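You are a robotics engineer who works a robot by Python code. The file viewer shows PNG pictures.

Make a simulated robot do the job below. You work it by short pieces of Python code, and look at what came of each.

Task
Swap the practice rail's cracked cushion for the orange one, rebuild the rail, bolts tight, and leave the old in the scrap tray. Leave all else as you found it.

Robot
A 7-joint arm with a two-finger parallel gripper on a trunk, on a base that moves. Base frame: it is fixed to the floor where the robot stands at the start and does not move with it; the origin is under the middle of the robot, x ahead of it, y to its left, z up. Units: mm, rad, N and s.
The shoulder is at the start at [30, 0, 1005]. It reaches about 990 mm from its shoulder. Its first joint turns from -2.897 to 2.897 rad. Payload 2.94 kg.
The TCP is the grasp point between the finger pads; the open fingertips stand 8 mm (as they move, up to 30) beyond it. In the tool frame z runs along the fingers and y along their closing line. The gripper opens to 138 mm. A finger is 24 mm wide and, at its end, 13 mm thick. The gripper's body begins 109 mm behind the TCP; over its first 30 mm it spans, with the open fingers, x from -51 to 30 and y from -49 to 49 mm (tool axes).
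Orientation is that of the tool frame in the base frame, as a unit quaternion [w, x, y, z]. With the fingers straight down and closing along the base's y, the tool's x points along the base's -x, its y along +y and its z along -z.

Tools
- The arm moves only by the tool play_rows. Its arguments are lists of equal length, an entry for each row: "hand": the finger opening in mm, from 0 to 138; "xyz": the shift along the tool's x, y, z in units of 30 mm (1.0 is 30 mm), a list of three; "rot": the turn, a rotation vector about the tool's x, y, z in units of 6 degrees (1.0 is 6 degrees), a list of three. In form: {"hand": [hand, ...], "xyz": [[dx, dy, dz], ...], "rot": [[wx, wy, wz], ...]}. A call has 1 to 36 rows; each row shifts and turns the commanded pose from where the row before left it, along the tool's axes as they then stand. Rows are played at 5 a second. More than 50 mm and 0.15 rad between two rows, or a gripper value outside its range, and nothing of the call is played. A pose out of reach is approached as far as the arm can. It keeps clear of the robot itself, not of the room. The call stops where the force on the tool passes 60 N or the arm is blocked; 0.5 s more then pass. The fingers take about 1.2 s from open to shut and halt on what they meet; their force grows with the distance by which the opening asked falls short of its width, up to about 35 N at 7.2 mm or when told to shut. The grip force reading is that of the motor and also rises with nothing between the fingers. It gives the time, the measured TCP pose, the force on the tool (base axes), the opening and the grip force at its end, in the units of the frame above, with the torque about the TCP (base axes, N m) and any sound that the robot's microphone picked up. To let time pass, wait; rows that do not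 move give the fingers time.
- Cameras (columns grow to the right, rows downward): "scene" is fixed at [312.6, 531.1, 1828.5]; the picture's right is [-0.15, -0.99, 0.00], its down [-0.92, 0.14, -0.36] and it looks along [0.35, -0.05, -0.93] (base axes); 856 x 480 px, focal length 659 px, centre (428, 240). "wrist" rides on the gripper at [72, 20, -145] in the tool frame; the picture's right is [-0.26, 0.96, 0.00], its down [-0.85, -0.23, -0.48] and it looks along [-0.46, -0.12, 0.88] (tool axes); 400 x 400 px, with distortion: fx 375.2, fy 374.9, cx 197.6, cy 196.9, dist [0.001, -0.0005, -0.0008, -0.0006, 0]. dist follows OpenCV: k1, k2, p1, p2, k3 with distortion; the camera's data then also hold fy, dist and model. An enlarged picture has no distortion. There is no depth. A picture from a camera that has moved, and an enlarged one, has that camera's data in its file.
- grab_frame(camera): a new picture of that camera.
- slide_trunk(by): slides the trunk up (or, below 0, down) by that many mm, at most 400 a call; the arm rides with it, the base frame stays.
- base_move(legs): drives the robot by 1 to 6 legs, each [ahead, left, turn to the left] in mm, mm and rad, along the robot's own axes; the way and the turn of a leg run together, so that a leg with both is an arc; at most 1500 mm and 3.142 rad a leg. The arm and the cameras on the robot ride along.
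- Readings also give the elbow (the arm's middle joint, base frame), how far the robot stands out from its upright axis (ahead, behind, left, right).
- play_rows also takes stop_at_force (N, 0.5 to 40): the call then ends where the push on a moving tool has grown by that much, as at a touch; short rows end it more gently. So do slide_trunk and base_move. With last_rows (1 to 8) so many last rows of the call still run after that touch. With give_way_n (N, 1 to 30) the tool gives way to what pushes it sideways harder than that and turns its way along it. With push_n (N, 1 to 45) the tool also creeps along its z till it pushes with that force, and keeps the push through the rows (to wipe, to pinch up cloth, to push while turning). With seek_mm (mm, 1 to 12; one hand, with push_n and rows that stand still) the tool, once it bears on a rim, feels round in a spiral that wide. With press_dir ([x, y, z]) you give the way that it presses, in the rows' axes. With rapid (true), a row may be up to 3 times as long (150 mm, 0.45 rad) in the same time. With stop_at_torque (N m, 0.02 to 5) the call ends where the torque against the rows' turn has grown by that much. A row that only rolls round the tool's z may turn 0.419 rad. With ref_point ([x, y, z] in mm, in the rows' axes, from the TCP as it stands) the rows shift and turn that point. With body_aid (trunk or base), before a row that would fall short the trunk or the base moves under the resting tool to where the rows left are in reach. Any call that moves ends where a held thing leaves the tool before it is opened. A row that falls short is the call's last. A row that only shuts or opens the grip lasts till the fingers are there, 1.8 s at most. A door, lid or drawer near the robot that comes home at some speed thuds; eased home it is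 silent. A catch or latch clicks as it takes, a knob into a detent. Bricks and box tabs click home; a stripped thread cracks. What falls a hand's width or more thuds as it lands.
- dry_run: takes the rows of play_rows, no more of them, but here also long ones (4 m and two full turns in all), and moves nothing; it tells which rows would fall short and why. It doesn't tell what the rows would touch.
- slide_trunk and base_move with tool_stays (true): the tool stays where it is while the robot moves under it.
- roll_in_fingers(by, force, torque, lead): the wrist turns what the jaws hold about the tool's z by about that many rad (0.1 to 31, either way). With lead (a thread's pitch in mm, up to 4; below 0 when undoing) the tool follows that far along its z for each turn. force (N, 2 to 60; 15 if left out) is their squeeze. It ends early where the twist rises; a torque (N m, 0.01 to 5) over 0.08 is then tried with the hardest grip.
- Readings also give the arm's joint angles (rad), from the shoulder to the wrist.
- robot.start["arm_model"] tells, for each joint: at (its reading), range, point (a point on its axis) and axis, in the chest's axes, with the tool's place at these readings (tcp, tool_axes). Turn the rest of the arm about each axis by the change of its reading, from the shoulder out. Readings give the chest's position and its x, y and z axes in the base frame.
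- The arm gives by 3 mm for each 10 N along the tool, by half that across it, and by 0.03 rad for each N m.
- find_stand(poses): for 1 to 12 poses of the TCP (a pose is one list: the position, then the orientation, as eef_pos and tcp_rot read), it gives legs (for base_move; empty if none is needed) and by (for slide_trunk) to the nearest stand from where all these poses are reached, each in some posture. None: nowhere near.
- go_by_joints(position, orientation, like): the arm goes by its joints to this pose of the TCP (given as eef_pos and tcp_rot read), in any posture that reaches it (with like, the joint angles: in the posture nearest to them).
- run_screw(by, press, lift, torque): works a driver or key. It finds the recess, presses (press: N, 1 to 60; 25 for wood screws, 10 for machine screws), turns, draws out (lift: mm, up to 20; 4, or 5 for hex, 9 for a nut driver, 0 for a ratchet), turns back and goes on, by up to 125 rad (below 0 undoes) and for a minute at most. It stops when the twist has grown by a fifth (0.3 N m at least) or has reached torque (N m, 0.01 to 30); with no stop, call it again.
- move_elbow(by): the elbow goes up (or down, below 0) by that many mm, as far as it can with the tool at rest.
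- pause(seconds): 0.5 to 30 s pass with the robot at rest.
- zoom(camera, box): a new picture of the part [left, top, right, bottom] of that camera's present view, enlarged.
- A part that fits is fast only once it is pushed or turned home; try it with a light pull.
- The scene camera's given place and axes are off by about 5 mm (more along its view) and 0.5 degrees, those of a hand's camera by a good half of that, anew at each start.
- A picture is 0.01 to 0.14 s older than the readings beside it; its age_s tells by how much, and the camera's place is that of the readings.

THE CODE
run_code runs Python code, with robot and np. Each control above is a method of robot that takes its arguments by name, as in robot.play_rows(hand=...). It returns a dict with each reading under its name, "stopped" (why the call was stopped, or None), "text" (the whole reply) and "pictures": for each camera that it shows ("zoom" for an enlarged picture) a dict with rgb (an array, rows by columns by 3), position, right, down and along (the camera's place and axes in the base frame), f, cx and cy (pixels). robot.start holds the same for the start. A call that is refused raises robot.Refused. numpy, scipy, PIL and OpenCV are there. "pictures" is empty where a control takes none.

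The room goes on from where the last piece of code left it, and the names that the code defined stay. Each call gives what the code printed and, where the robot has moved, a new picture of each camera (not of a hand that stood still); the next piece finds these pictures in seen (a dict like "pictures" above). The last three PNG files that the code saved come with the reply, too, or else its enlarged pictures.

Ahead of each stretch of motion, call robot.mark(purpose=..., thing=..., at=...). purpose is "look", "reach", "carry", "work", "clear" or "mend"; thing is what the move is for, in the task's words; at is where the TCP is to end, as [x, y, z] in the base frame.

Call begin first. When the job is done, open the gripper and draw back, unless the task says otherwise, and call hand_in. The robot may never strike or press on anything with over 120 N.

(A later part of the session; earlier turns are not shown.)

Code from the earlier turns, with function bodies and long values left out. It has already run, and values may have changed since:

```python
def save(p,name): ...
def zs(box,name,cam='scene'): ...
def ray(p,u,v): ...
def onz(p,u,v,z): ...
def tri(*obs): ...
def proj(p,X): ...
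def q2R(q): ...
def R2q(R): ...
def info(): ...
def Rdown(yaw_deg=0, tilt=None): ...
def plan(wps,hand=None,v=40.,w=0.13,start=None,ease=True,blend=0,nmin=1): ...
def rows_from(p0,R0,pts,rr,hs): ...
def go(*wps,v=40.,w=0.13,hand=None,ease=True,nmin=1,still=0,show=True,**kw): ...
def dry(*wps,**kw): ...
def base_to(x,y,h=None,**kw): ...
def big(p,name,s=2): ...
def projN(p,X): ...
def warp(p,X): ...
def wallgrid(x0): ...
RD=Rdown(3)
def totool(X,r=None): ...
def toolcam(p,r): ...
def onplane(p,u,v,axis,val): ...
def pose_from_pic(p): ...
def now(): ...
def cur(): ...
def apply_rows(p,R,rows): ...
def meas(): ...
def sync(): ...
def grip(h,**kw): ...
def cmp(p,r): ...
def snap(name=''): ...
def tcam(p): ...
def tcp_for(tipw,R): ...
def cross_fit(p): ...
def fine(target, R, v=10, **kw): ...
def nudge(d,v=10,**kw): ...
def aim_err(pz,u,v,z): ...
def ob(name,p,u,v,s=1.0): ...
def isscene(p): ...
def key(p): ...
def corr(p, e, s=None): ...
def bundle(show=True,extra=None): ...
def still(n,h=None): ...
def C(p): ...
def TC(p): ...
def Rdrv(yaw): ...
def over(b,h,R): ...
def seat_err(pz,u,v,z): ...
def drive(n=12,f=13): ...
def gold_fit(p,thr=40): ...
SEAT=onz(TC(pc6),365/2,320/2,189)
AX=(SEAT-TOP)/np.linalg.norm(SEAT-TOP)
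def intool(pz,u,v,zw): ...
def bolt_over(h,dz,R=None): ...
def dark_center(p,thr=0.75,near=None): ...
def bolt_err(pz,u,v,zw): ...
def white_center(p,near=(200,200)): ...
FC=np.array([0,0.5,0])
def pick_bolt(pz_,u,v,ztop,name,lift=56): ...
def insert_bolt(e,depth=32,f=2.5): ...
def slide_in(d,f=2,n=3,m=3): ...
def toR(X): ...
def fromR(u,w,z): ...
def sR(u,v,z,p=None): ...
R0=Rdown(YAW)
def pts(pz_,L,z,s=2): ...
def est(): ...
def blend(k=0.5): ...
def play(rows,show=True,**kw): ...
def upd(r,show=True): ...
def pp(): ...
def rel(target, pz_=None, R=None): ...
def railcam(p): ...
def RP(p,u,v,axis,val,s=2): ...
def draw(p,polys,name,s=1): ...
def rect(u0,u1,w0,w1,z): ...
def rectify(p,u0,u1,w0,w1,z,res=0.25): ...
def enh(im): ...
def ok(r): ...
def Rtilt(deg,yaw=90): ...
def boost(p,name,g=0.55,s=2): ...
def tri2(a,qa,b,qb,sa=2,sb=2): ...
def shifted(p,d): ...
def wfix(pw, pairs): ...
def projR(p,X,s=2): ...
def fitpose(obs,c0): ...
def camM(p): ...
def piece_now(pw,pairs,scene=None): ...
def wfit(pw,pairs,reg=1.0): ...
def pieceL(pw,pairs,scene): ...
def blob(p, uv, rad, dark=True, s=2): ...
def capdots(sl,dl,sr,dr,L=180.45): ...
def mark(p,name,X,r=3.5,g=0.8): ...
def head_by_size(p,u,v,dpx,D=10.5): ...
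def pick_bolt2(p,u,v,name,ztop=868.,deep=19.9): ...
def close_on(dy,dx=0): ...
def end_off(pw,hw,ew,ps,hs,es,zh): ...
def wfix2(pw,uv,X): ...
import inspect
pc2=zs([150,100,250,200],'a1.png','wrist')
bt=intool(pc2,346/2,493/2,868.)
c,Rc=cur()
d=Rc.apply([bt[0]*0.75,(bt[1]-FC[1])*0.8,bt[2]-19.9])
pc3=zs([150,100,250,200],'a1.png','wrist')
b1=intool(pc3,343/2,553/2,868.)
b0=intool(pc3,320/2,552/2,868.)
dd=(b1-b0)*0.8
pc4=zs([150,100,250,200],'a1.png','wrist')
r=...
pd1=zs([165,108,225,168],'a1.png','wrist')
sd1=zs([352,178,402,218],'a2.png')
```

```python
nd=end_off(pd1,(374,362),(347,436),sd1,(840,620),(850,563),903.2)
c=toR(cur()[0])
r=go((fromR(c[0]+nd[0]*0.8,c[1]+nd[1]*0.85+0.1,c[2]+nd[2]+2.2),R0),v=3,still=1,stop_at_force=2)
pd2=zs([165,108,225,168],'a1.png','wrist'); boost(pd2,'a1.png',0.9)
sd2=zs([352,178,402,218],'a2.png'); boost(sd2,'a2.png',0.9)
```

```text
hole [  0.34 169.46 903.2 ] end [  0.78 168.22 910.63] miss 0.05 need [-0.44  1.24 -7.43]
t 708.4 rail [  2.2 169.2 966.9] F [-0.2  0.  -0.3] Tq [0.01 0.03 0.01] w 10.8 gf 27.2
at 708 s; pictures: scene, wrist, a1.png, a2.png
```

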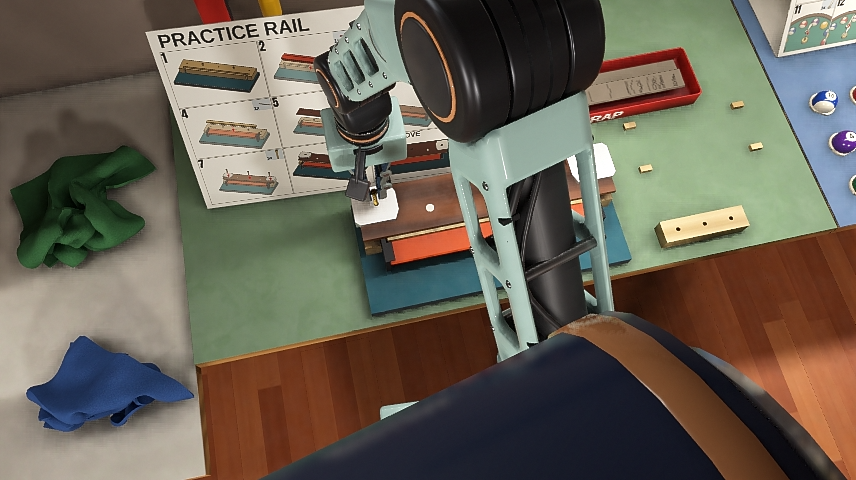

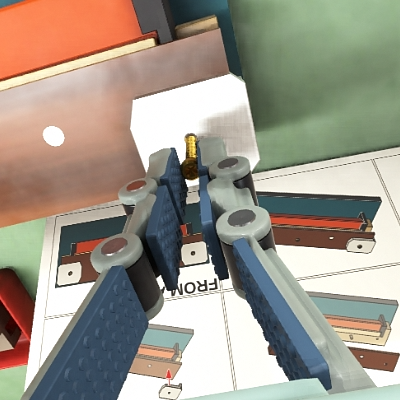

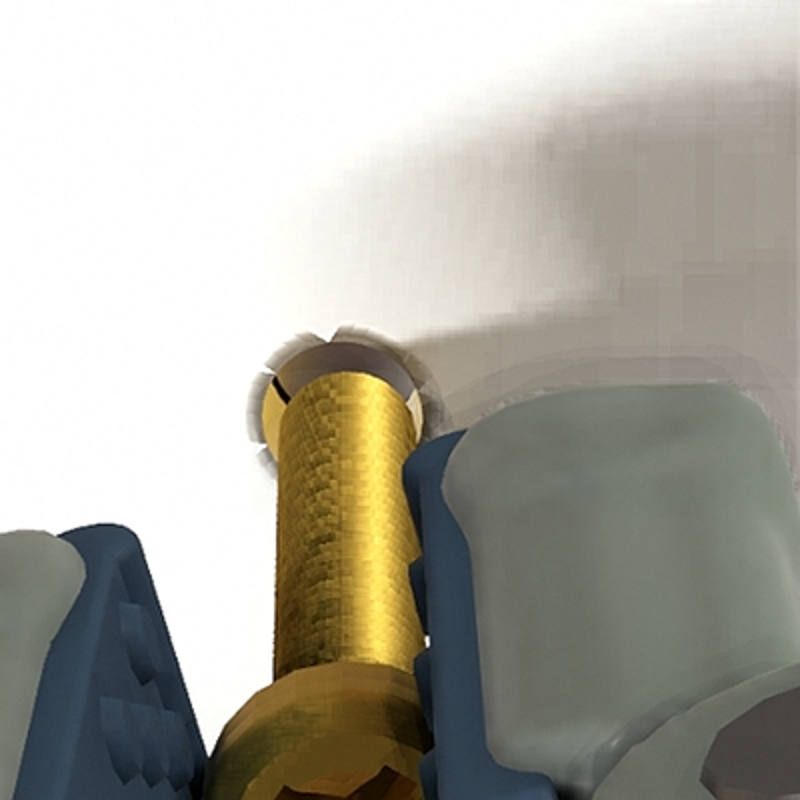

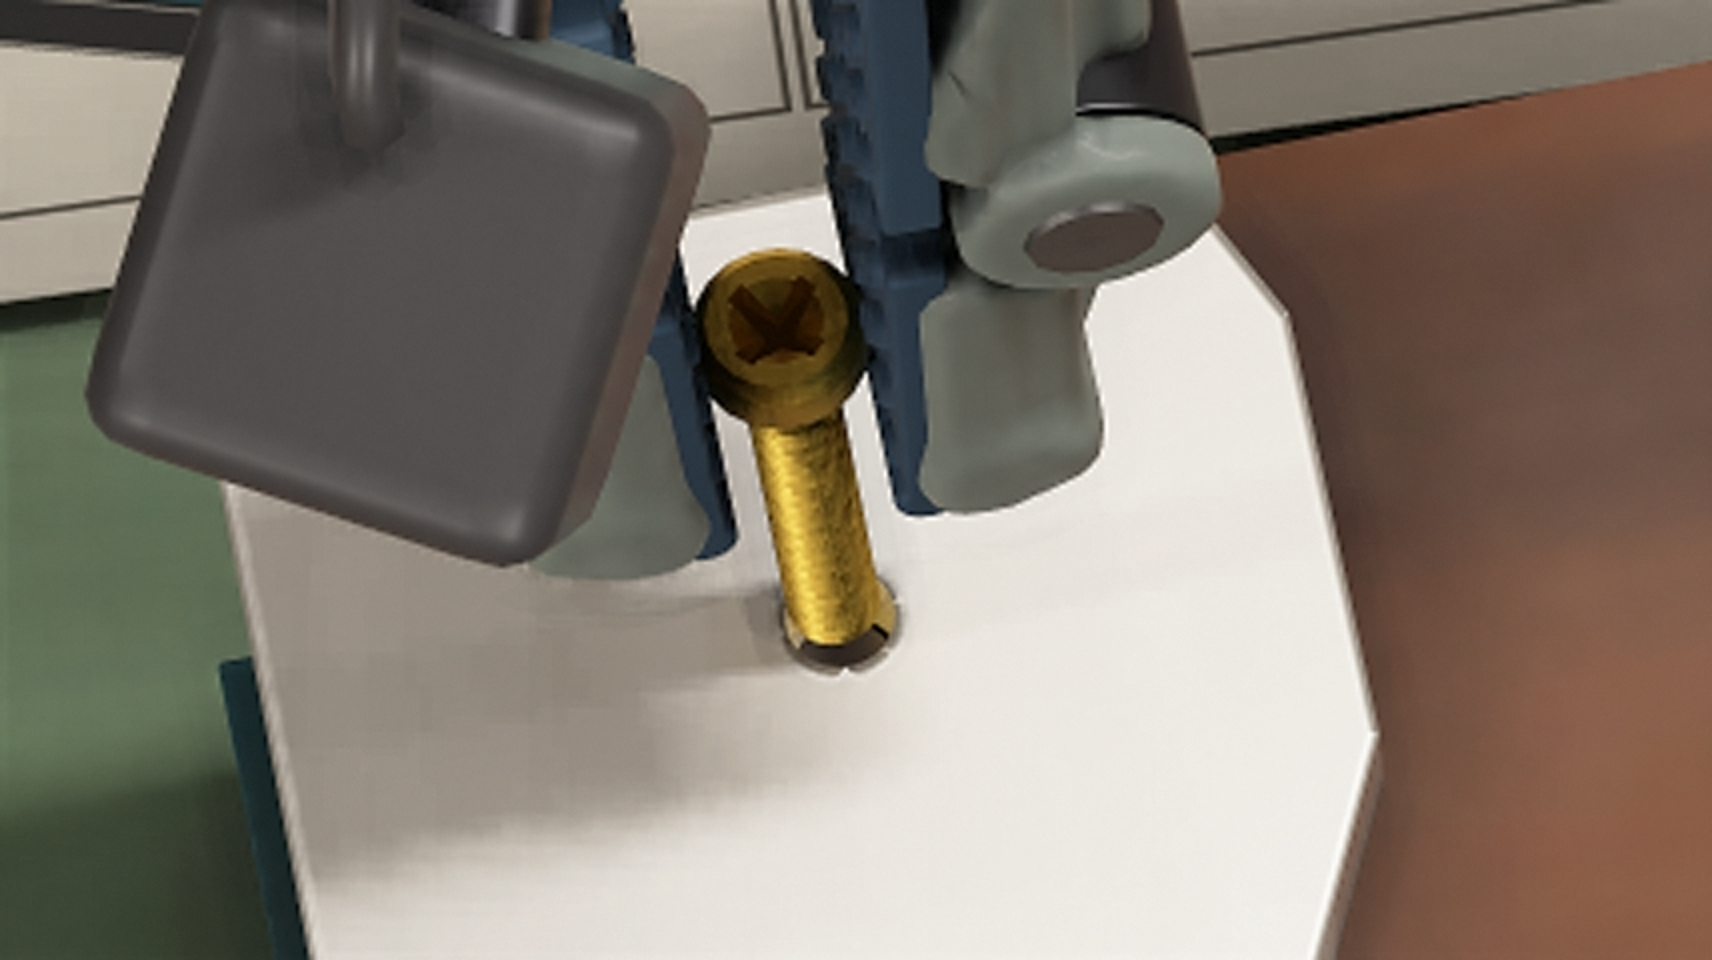

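```python
nd=end_off(pd2,(343,414),(347,436),sd2,(840,620),(833,607),903.2)
c=toR(cur()[0])
r=go((fromR(c[0],c[1],c[2]-8),R0),(fromR(c[0]-0.1,c[1]+0.1,c[2]-14),R0),v=1.6,ease=False,stop_at_force=2)
pd3=zs([165,108,225,168],'a1.png','wrist'); boost(pd3,'a1.png',0.9)
sd3=zs([352,178,402,218],'a2.png'); boost(sd3,'a2.png',0.9)
```

```text
hole [  0.34 169.46 903.2 ] end [  0.65 169.65 904.94] miss 0.29 need [-0.31 -0.2  -1.74]
t 710.5 rail [  2.  170.4 951.9] F [-0.1 -0.8  0.5] Tq [ 0.01  0.01 -0.02] w 10.8 gf 27.6
at 711 s; pictures: scene, wrist, a1.png, a2.png
```

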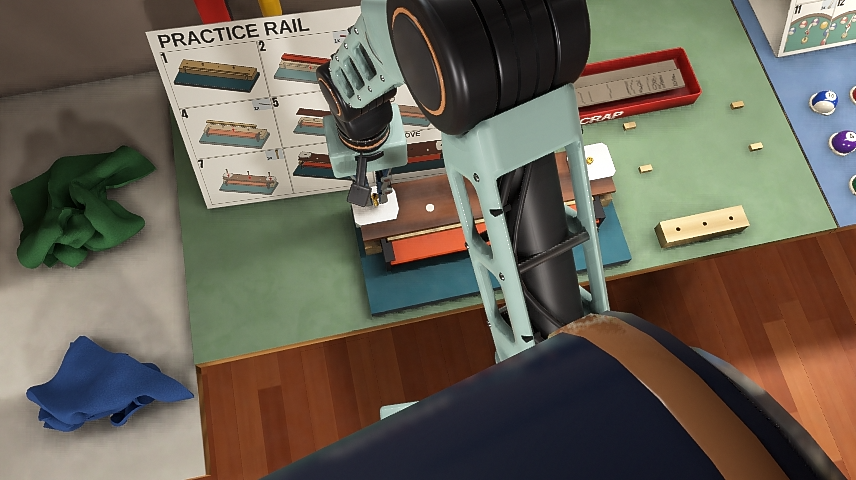

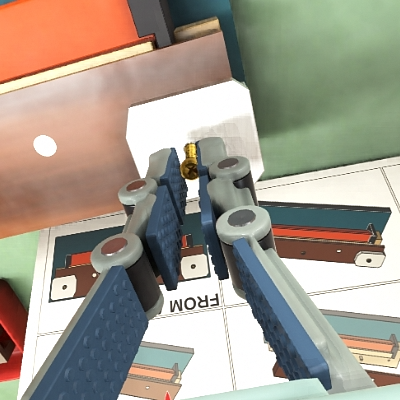

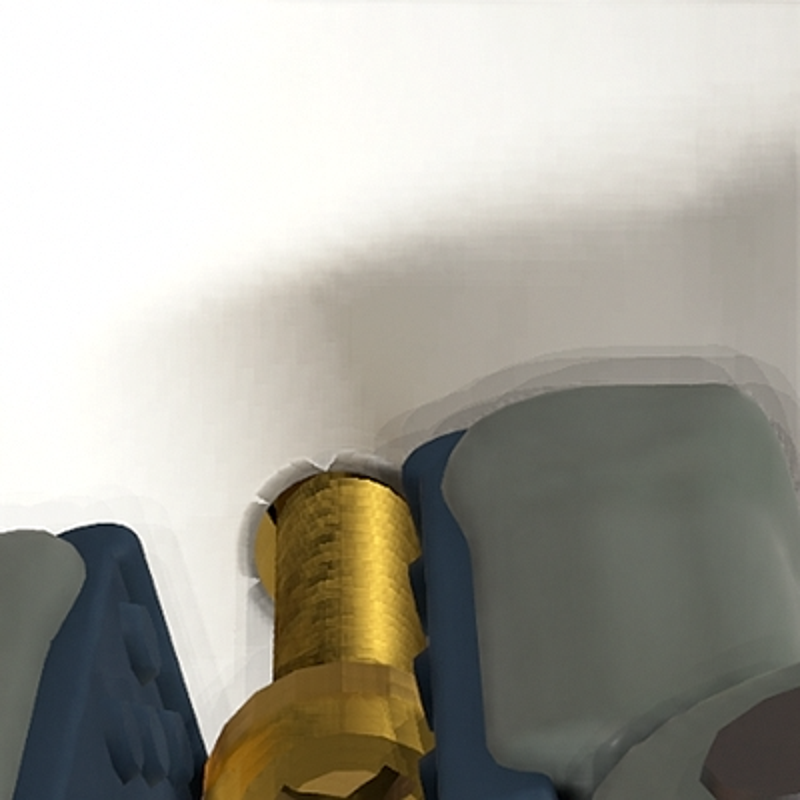

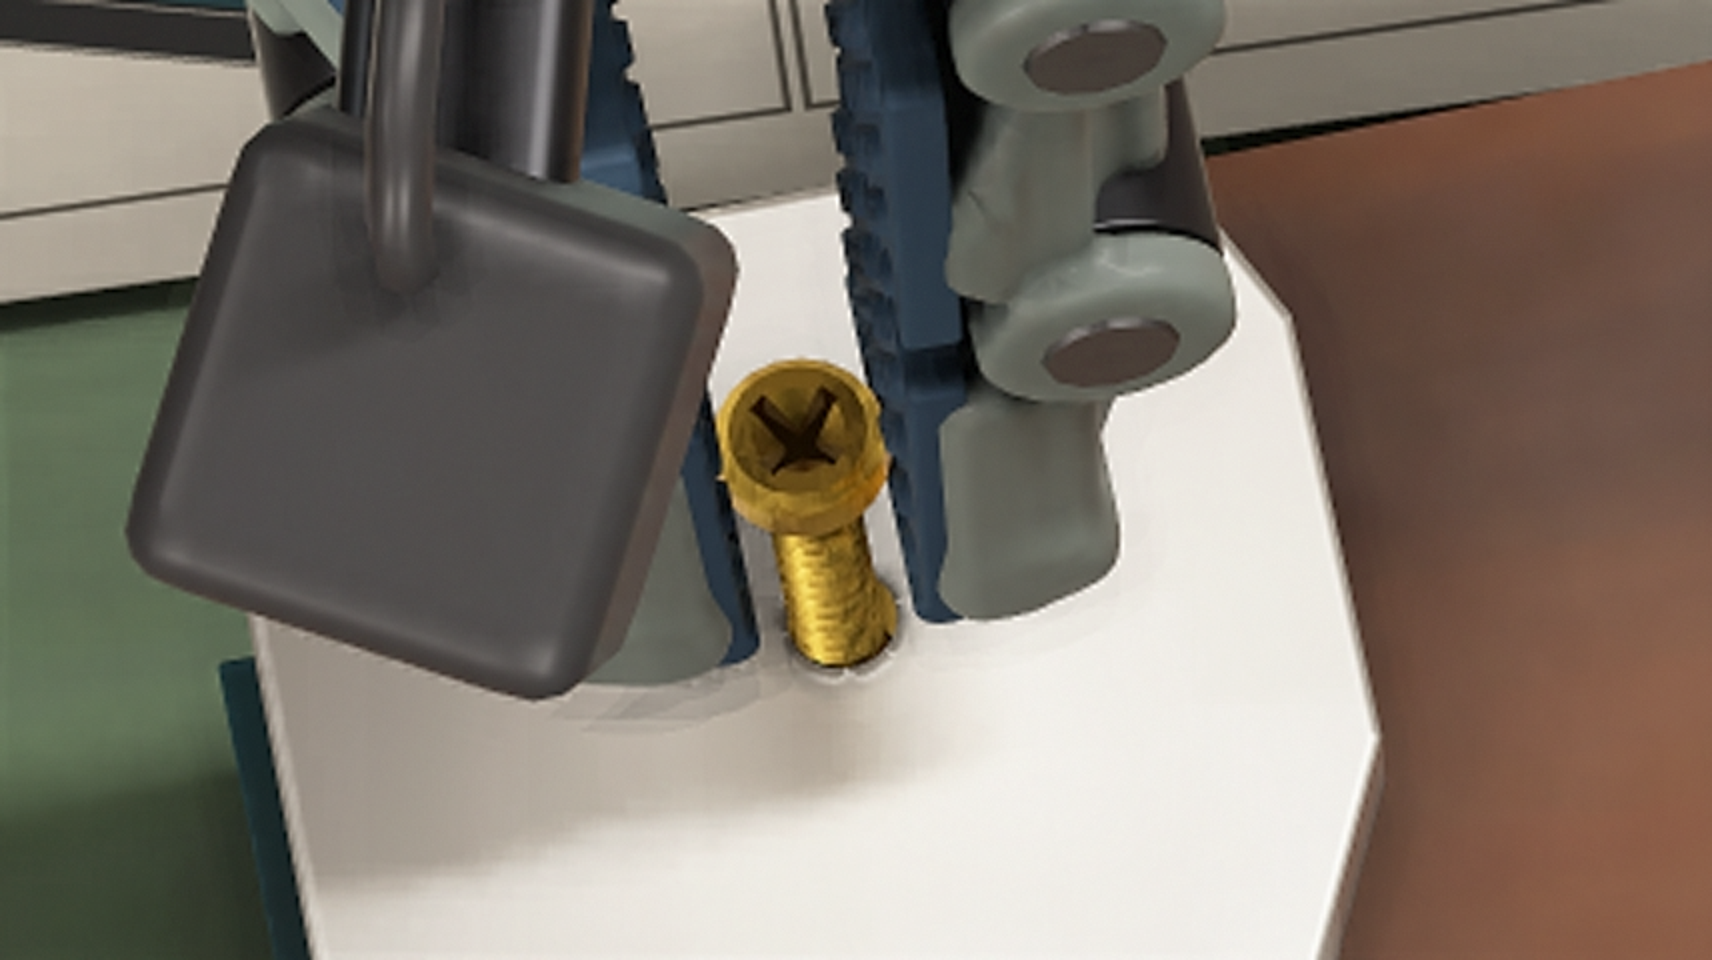

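```python
c=toR(cur()[0]); print(c)
r=go((fromR(c[0],c[1]+0.1,c[2]-21.0),R0),v=2.2,ease=False,stop_at_force=2.5)
pd4=zs([150,100,250,200],'a1.png','wrist'); boost(pd4,'a1.png',0.9)
sd4=zs([352,178,402,218],'a2.png'); boost(sd4,'a2.png',0.9)
```

```text
[ -1.05 170.45 953.77]
t 713.3 rail [  3.  169.3 934.6] F [-0.1 -0.7  0.3] Tq [0.02 0.02 0.  ] w 10.8 gf 27.9 stopped in row 10: the force on the tool changed by as much as was asked
at 713 s; pictures: scene, wrist, a1.png, a2.png
```

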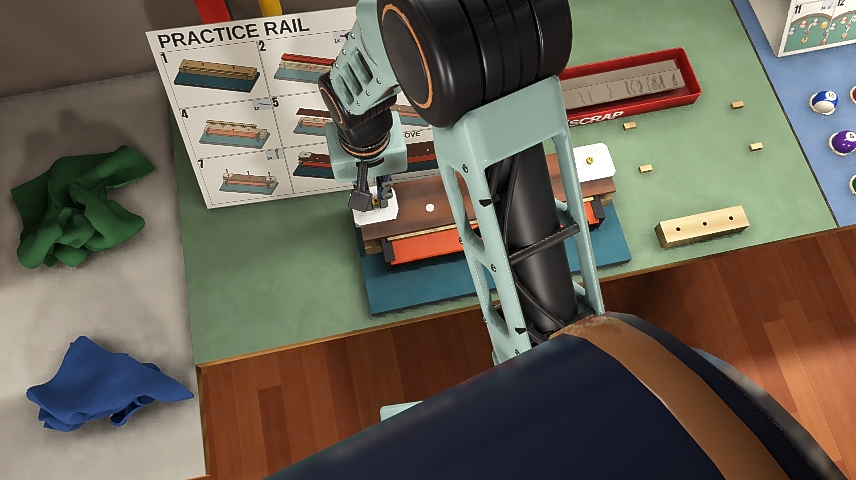

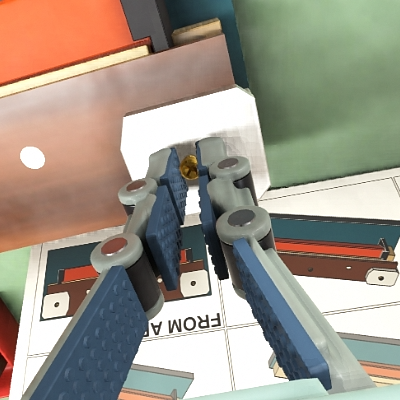

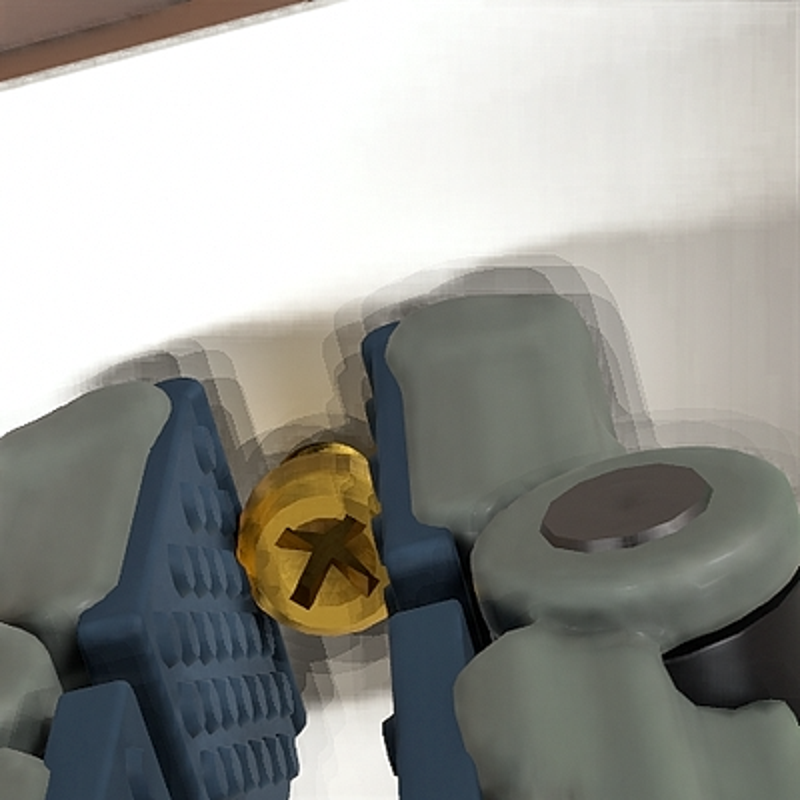

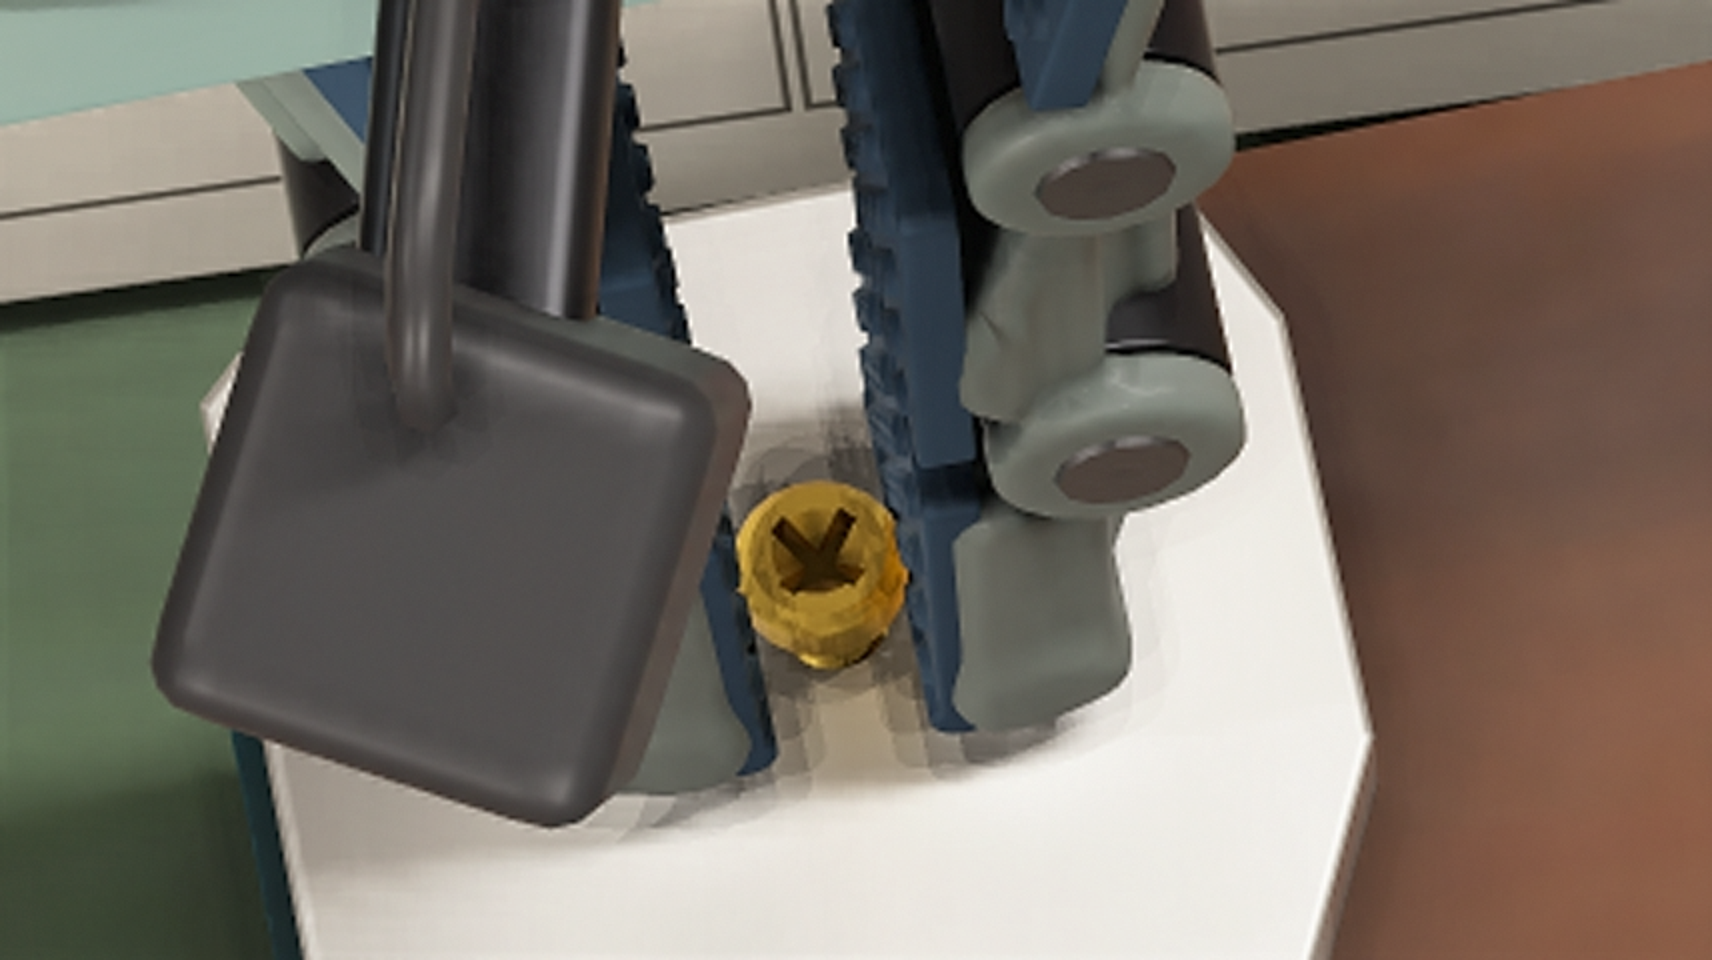

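```python
print(toR(cur()[0]),toR(now()[0]))
for z in (911,912,913,914,915): print(z,RP(sd4,817,548,'z',z),RP(pd4,326,563,'z',z))
print(tri2(sd4,(817,548),pd4,(326,563)))
print('prev', tri2(sd3,(797,428),pc4,(328,568)) if False else '')
print(RP(sd3,797,428,'u',0.3),RP(sd2,776,318,'u',0.6),RP(sd4,817,548,'u',0.2))
```

```text
[ -1.05 170.55 933.75] [  0.92 168.58 932.88]
911 [  2.05 170.09 911.  ] [  1.92 168.79 911.  ]
912 [  1.59 170.11 912.  ] [  1.49 168.93 912.  ]
913 [  1.14 170.12 913.  ] [  1.06 169.07 913.  ]
914 [  0.69 170.14 914.  ] [  0.62 169.21 914.  ]
915 [  0.24 170.16 915.  ] [  0.19 169.35 915.  ]
(array([ -2.67, 170.26, 921.53]), np.float64(0.08))
prev 
[  0.3  170.16 933.09] [  0.6  170.32 948.7 ] [  0.2  170.16 915.08]
at 713 s; pictures: none, as the robot has not moved
```

```python
robot.mark(purpose="clear",thing="left bolt",at=[float(x) for x in fromR(0,170,950)])
r=play(dict(hand=[9,13,17,20,21],xyz=[[0,0,0],[0,0,0],[0,0,-0.5/30],[0,0,-5/30],[0,0,-10/30]],rot=[[0,0,0]]*5))
pd5=zs([150,100,250,200],'a1.png','wrist'); boost(pd5,'a1.png',0.9)
sd5=zs([352,178,402,218],'a2.png'); boost(sd5,'a2.png',0.9)
```

```text
t 715.2 rail [  0.8 171.7 948.1] F [ 0.8 -0.1 -0.2] Tq [ 0.01 -0.02 -0.01] w 19.8 gf 0.1
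at 715 s; pictures: scene, wrist, a1.png, a2.png
```

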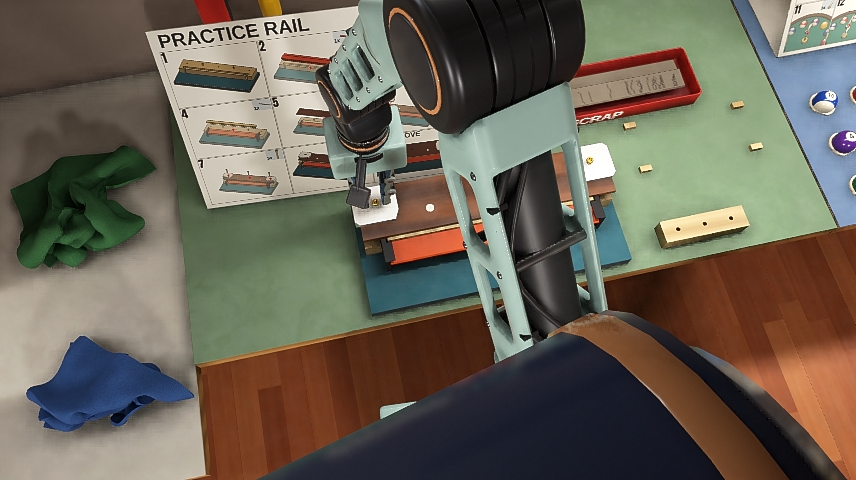

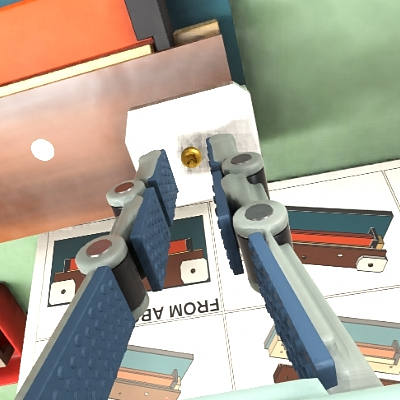

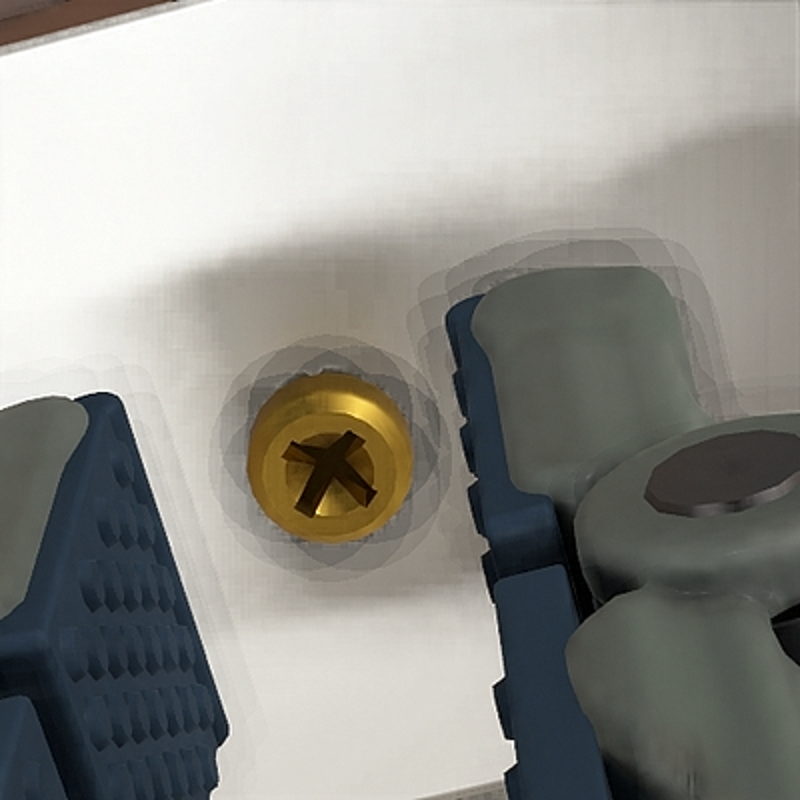

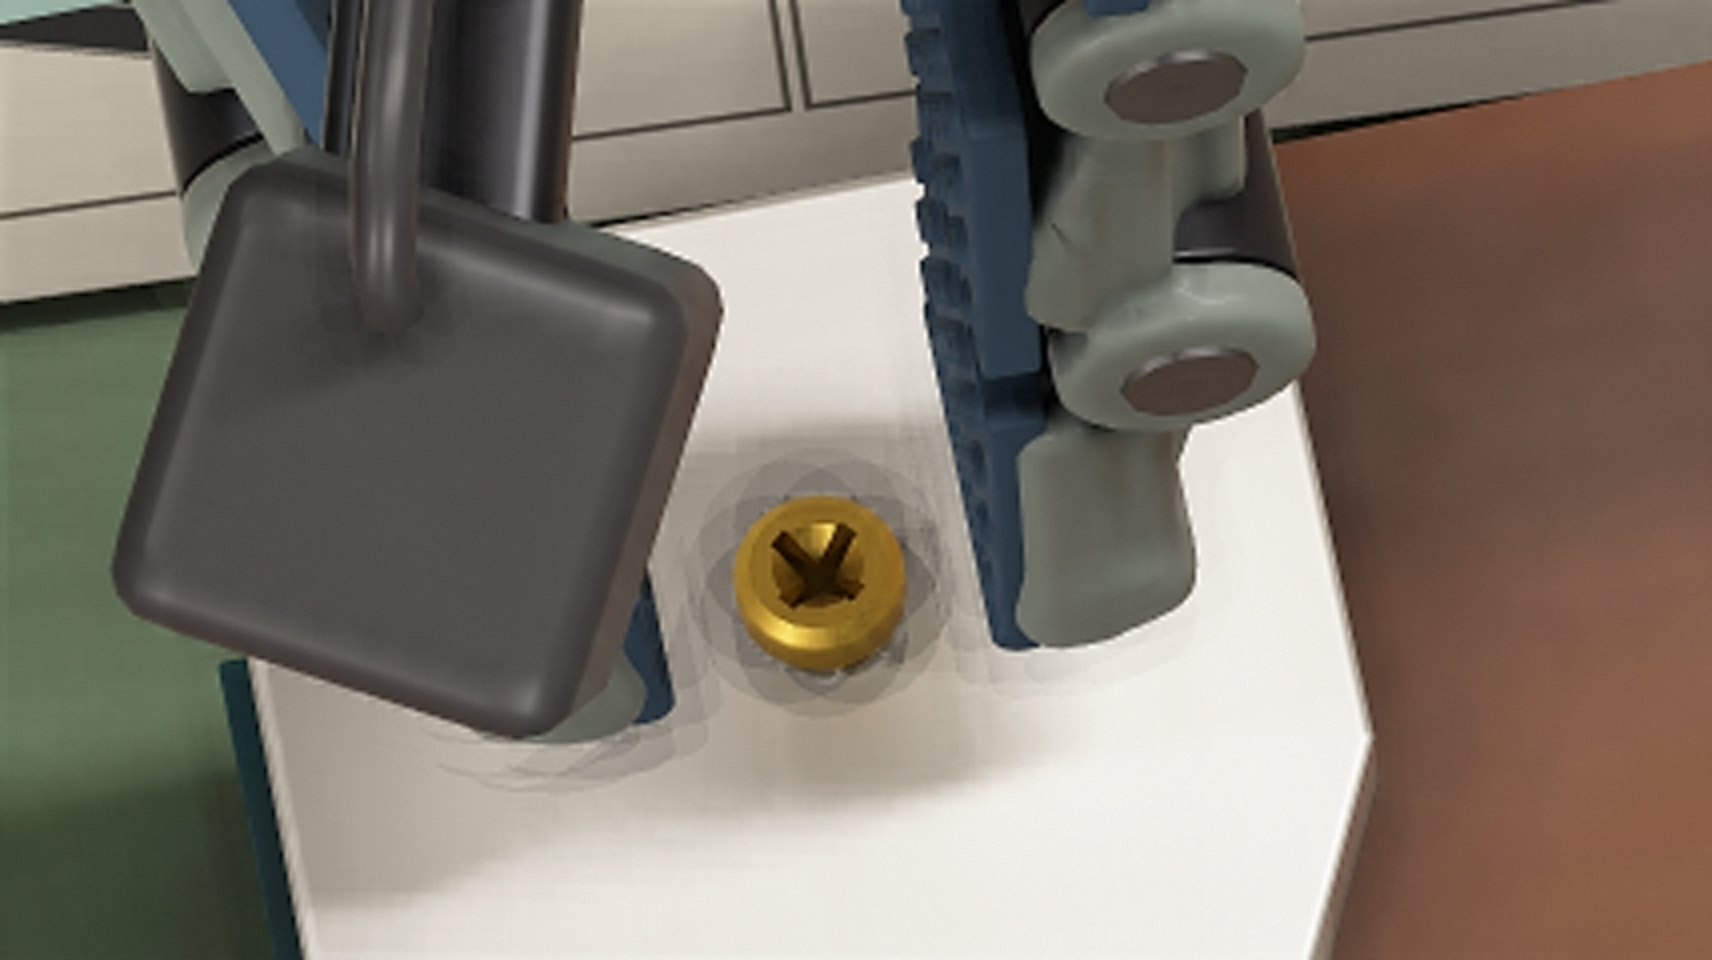

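```python
print('L',RP(sd5,816,563,'u',0.1))
sM=zs([460,160,510,200],'a1.png'); big(sM,'a1.png')
sR=zs([565,140,615,180],'a2.png'); big(sR,'a2.png')
print(SEAT,AX,RD.as_quat(),(RD*Rdown(3).inv()).as_rotvec())
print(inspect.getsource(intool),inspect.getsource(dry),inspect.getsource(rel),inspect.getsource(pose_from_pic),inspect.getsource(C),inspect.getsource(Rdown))
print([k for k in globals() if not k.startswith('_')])
```

```text
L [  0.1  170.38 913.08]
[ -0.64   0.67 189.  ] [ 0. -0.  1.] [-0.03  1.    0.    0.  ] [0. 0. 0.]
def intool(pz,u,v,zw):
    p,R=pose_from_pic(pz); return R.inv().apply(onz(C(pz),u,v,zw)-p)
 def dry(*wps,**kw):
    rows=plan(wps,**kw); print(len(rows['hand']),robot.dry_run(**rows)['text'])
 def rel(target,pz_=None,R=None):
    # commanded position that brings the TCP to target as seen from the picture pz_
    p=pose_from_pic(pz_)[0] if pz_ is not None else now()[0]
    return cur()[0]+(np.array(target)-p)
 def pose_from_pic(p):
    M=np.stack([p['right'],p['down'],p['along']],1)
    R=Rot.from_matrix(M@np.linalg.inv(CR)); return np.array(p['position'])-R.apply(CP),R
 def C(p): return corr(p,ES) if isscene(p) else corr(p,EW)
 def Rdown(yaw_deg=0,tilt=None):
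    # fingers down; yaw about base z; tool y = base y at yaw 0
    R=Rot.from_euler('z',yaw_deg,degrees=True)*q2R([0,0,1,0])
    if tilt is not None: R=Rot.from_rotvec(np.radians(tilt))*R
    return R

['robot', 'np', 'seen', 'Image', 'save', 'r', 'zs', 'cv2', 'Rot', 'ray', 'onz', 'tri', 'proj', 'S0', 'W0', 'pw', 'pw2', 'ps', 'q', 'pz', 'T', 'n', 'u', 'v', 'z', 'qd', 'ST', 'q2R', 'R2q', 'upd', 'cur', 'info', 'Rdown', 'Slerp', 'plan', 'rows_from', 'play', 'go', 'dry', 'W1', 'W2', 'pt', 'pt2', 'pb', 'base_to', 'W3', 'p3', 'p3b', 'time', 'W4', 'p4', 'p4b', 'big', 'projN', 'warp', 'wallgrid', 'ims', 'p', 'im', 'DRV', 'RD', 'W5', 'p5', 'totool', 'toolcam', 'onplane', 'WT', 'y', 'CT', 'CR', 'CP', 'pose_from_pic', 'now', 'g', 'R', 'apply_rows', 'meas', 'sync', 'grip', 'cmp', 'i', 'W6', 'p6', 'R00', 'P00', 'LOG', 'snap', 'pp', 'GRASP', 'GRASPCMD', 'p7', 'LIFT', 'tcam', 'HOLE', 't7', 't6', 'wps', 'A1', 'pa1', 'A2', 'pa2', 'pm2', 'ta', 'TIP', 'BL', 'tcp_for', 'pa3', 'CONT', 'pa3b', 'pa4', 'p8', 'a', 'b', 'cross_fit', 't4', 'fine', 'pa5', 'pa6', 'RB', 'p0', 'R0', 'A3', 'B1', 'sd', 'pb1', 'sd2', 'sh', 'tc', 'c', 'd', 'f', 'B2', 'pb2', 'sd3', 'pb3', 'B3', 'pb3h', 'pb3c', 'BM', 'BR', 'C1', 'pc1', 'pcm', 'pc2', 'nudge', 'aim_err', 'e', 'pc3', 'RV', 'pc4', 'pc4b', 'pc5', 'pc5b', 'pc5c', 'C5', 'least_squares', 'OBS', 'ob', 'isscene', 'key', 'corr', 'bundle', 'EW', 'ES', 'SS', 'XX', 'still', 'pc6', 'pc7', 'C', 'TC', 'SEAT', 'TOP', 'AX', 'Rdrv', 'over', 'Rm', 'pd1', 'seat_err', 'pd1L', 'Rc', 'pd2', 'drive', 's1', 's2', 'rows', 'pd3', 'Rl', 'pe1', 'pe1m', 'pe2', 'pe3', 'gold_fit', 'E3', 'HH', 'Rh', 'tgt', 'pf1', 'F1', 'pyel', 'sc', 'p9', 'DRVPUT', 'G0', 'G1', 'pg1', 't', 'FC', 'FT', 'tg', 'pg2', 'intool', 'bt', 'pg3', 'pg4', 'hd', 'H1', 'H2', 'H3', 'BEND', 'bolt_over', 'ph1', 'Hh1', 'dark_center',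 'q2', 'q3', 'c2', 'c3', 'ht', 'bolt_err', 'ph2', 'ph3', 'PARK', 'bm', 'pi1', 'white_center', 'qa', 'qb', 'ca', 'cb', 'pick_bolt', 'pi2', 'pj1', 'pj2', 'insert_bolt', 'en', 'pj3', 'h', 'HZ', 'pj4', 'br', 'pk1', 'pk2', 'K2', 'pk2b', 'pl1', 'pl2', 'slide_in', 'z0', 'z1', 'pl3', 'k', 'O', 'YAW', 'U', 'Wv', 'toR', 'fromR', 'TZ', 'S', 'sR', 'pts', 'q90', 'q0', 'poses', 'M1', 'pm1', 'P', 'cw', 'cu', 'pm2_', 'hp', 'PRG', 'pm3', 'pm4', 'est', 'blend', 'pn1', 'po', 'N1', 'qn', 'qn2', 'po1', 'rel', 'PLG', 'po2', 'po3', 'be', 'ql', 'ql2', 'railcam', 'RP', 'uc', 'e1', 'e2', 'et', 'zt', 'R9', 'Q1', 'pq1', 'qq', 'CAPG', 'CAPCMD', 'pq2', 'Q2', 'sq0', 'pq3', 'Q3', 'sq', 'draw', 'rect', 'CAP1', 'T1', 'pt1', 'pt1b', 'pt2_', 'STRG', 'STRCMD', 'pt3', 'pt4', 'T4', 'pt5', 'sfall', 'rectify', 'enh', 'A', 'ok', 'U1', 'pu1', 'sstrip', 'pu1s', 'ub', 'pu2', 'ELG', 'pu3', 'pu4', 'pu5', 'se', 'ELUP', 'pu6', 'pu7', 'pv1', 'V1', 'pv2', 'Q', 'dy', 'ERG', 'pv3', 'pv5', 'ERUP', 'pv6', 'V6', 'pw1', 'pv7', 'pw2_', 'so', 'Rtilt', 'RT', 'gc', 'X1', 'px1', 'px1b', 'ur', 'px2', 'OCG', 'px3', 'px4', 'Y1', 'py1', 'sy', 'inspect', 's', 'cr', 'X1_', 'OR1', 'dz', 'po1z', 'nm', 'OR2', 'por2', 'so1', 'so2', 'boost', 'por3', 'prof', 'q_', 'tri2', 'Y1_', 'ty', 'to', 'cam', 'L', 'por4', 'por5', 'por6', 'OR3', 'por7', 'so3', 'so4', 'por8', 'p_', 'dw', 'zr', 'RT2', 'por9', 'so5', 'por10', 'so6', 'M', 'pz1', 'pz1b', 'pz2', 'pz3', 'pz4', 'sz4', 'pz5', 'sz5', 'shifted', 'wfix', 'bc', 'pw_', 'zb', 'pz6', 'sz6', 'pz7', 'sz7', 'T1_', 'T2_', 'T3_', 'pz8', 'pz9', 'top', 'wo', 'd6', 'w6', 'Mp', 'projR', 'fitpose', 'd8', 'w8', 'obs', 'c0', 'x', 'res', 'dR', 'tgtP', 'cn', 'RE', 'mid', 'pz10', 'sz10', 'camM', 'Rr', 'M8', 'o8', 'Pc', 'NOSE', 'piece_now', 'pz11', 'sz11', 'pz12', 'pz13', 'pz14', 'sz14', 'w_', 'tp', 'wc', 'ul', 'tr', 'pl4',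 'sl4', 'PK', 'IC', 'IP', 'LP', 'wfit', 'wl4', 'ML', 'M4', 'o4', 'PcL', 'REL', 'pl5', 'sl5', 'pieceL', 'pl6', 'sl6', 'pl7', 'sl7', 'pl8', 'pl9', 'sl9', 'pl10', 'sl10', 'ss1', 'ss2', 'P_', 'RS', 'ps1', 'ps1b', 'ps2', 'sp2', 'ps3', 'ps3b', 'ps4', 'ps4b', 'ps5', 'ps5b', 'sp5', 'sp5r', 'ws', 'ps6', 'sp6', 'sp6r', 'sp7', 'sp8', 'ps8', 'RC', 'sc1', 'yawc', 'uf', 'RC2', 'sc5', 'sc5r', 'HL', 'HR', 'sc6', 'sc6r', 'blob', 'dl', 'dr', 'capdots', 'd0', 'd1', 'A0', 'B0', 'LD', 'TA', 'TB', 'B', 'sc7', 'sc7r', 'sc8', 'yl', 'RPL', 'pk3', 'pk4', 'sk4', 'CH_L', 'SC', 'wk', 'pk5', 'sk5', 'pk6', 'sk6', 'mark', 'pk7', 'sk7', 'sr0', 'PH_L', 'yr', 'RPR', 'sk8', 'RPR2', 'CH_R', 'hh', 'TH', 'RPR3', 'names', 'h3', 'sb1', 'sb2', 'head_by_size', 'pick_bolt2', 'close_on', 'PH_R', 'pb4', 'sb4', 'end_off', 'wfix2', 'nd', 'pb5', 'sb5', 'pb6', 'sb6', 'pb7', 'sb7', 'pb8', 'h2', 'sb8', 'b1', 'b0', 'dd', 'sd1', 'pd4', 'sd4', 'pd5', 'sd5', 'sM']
at 715 s; pictures: a1.png, a2.png
```

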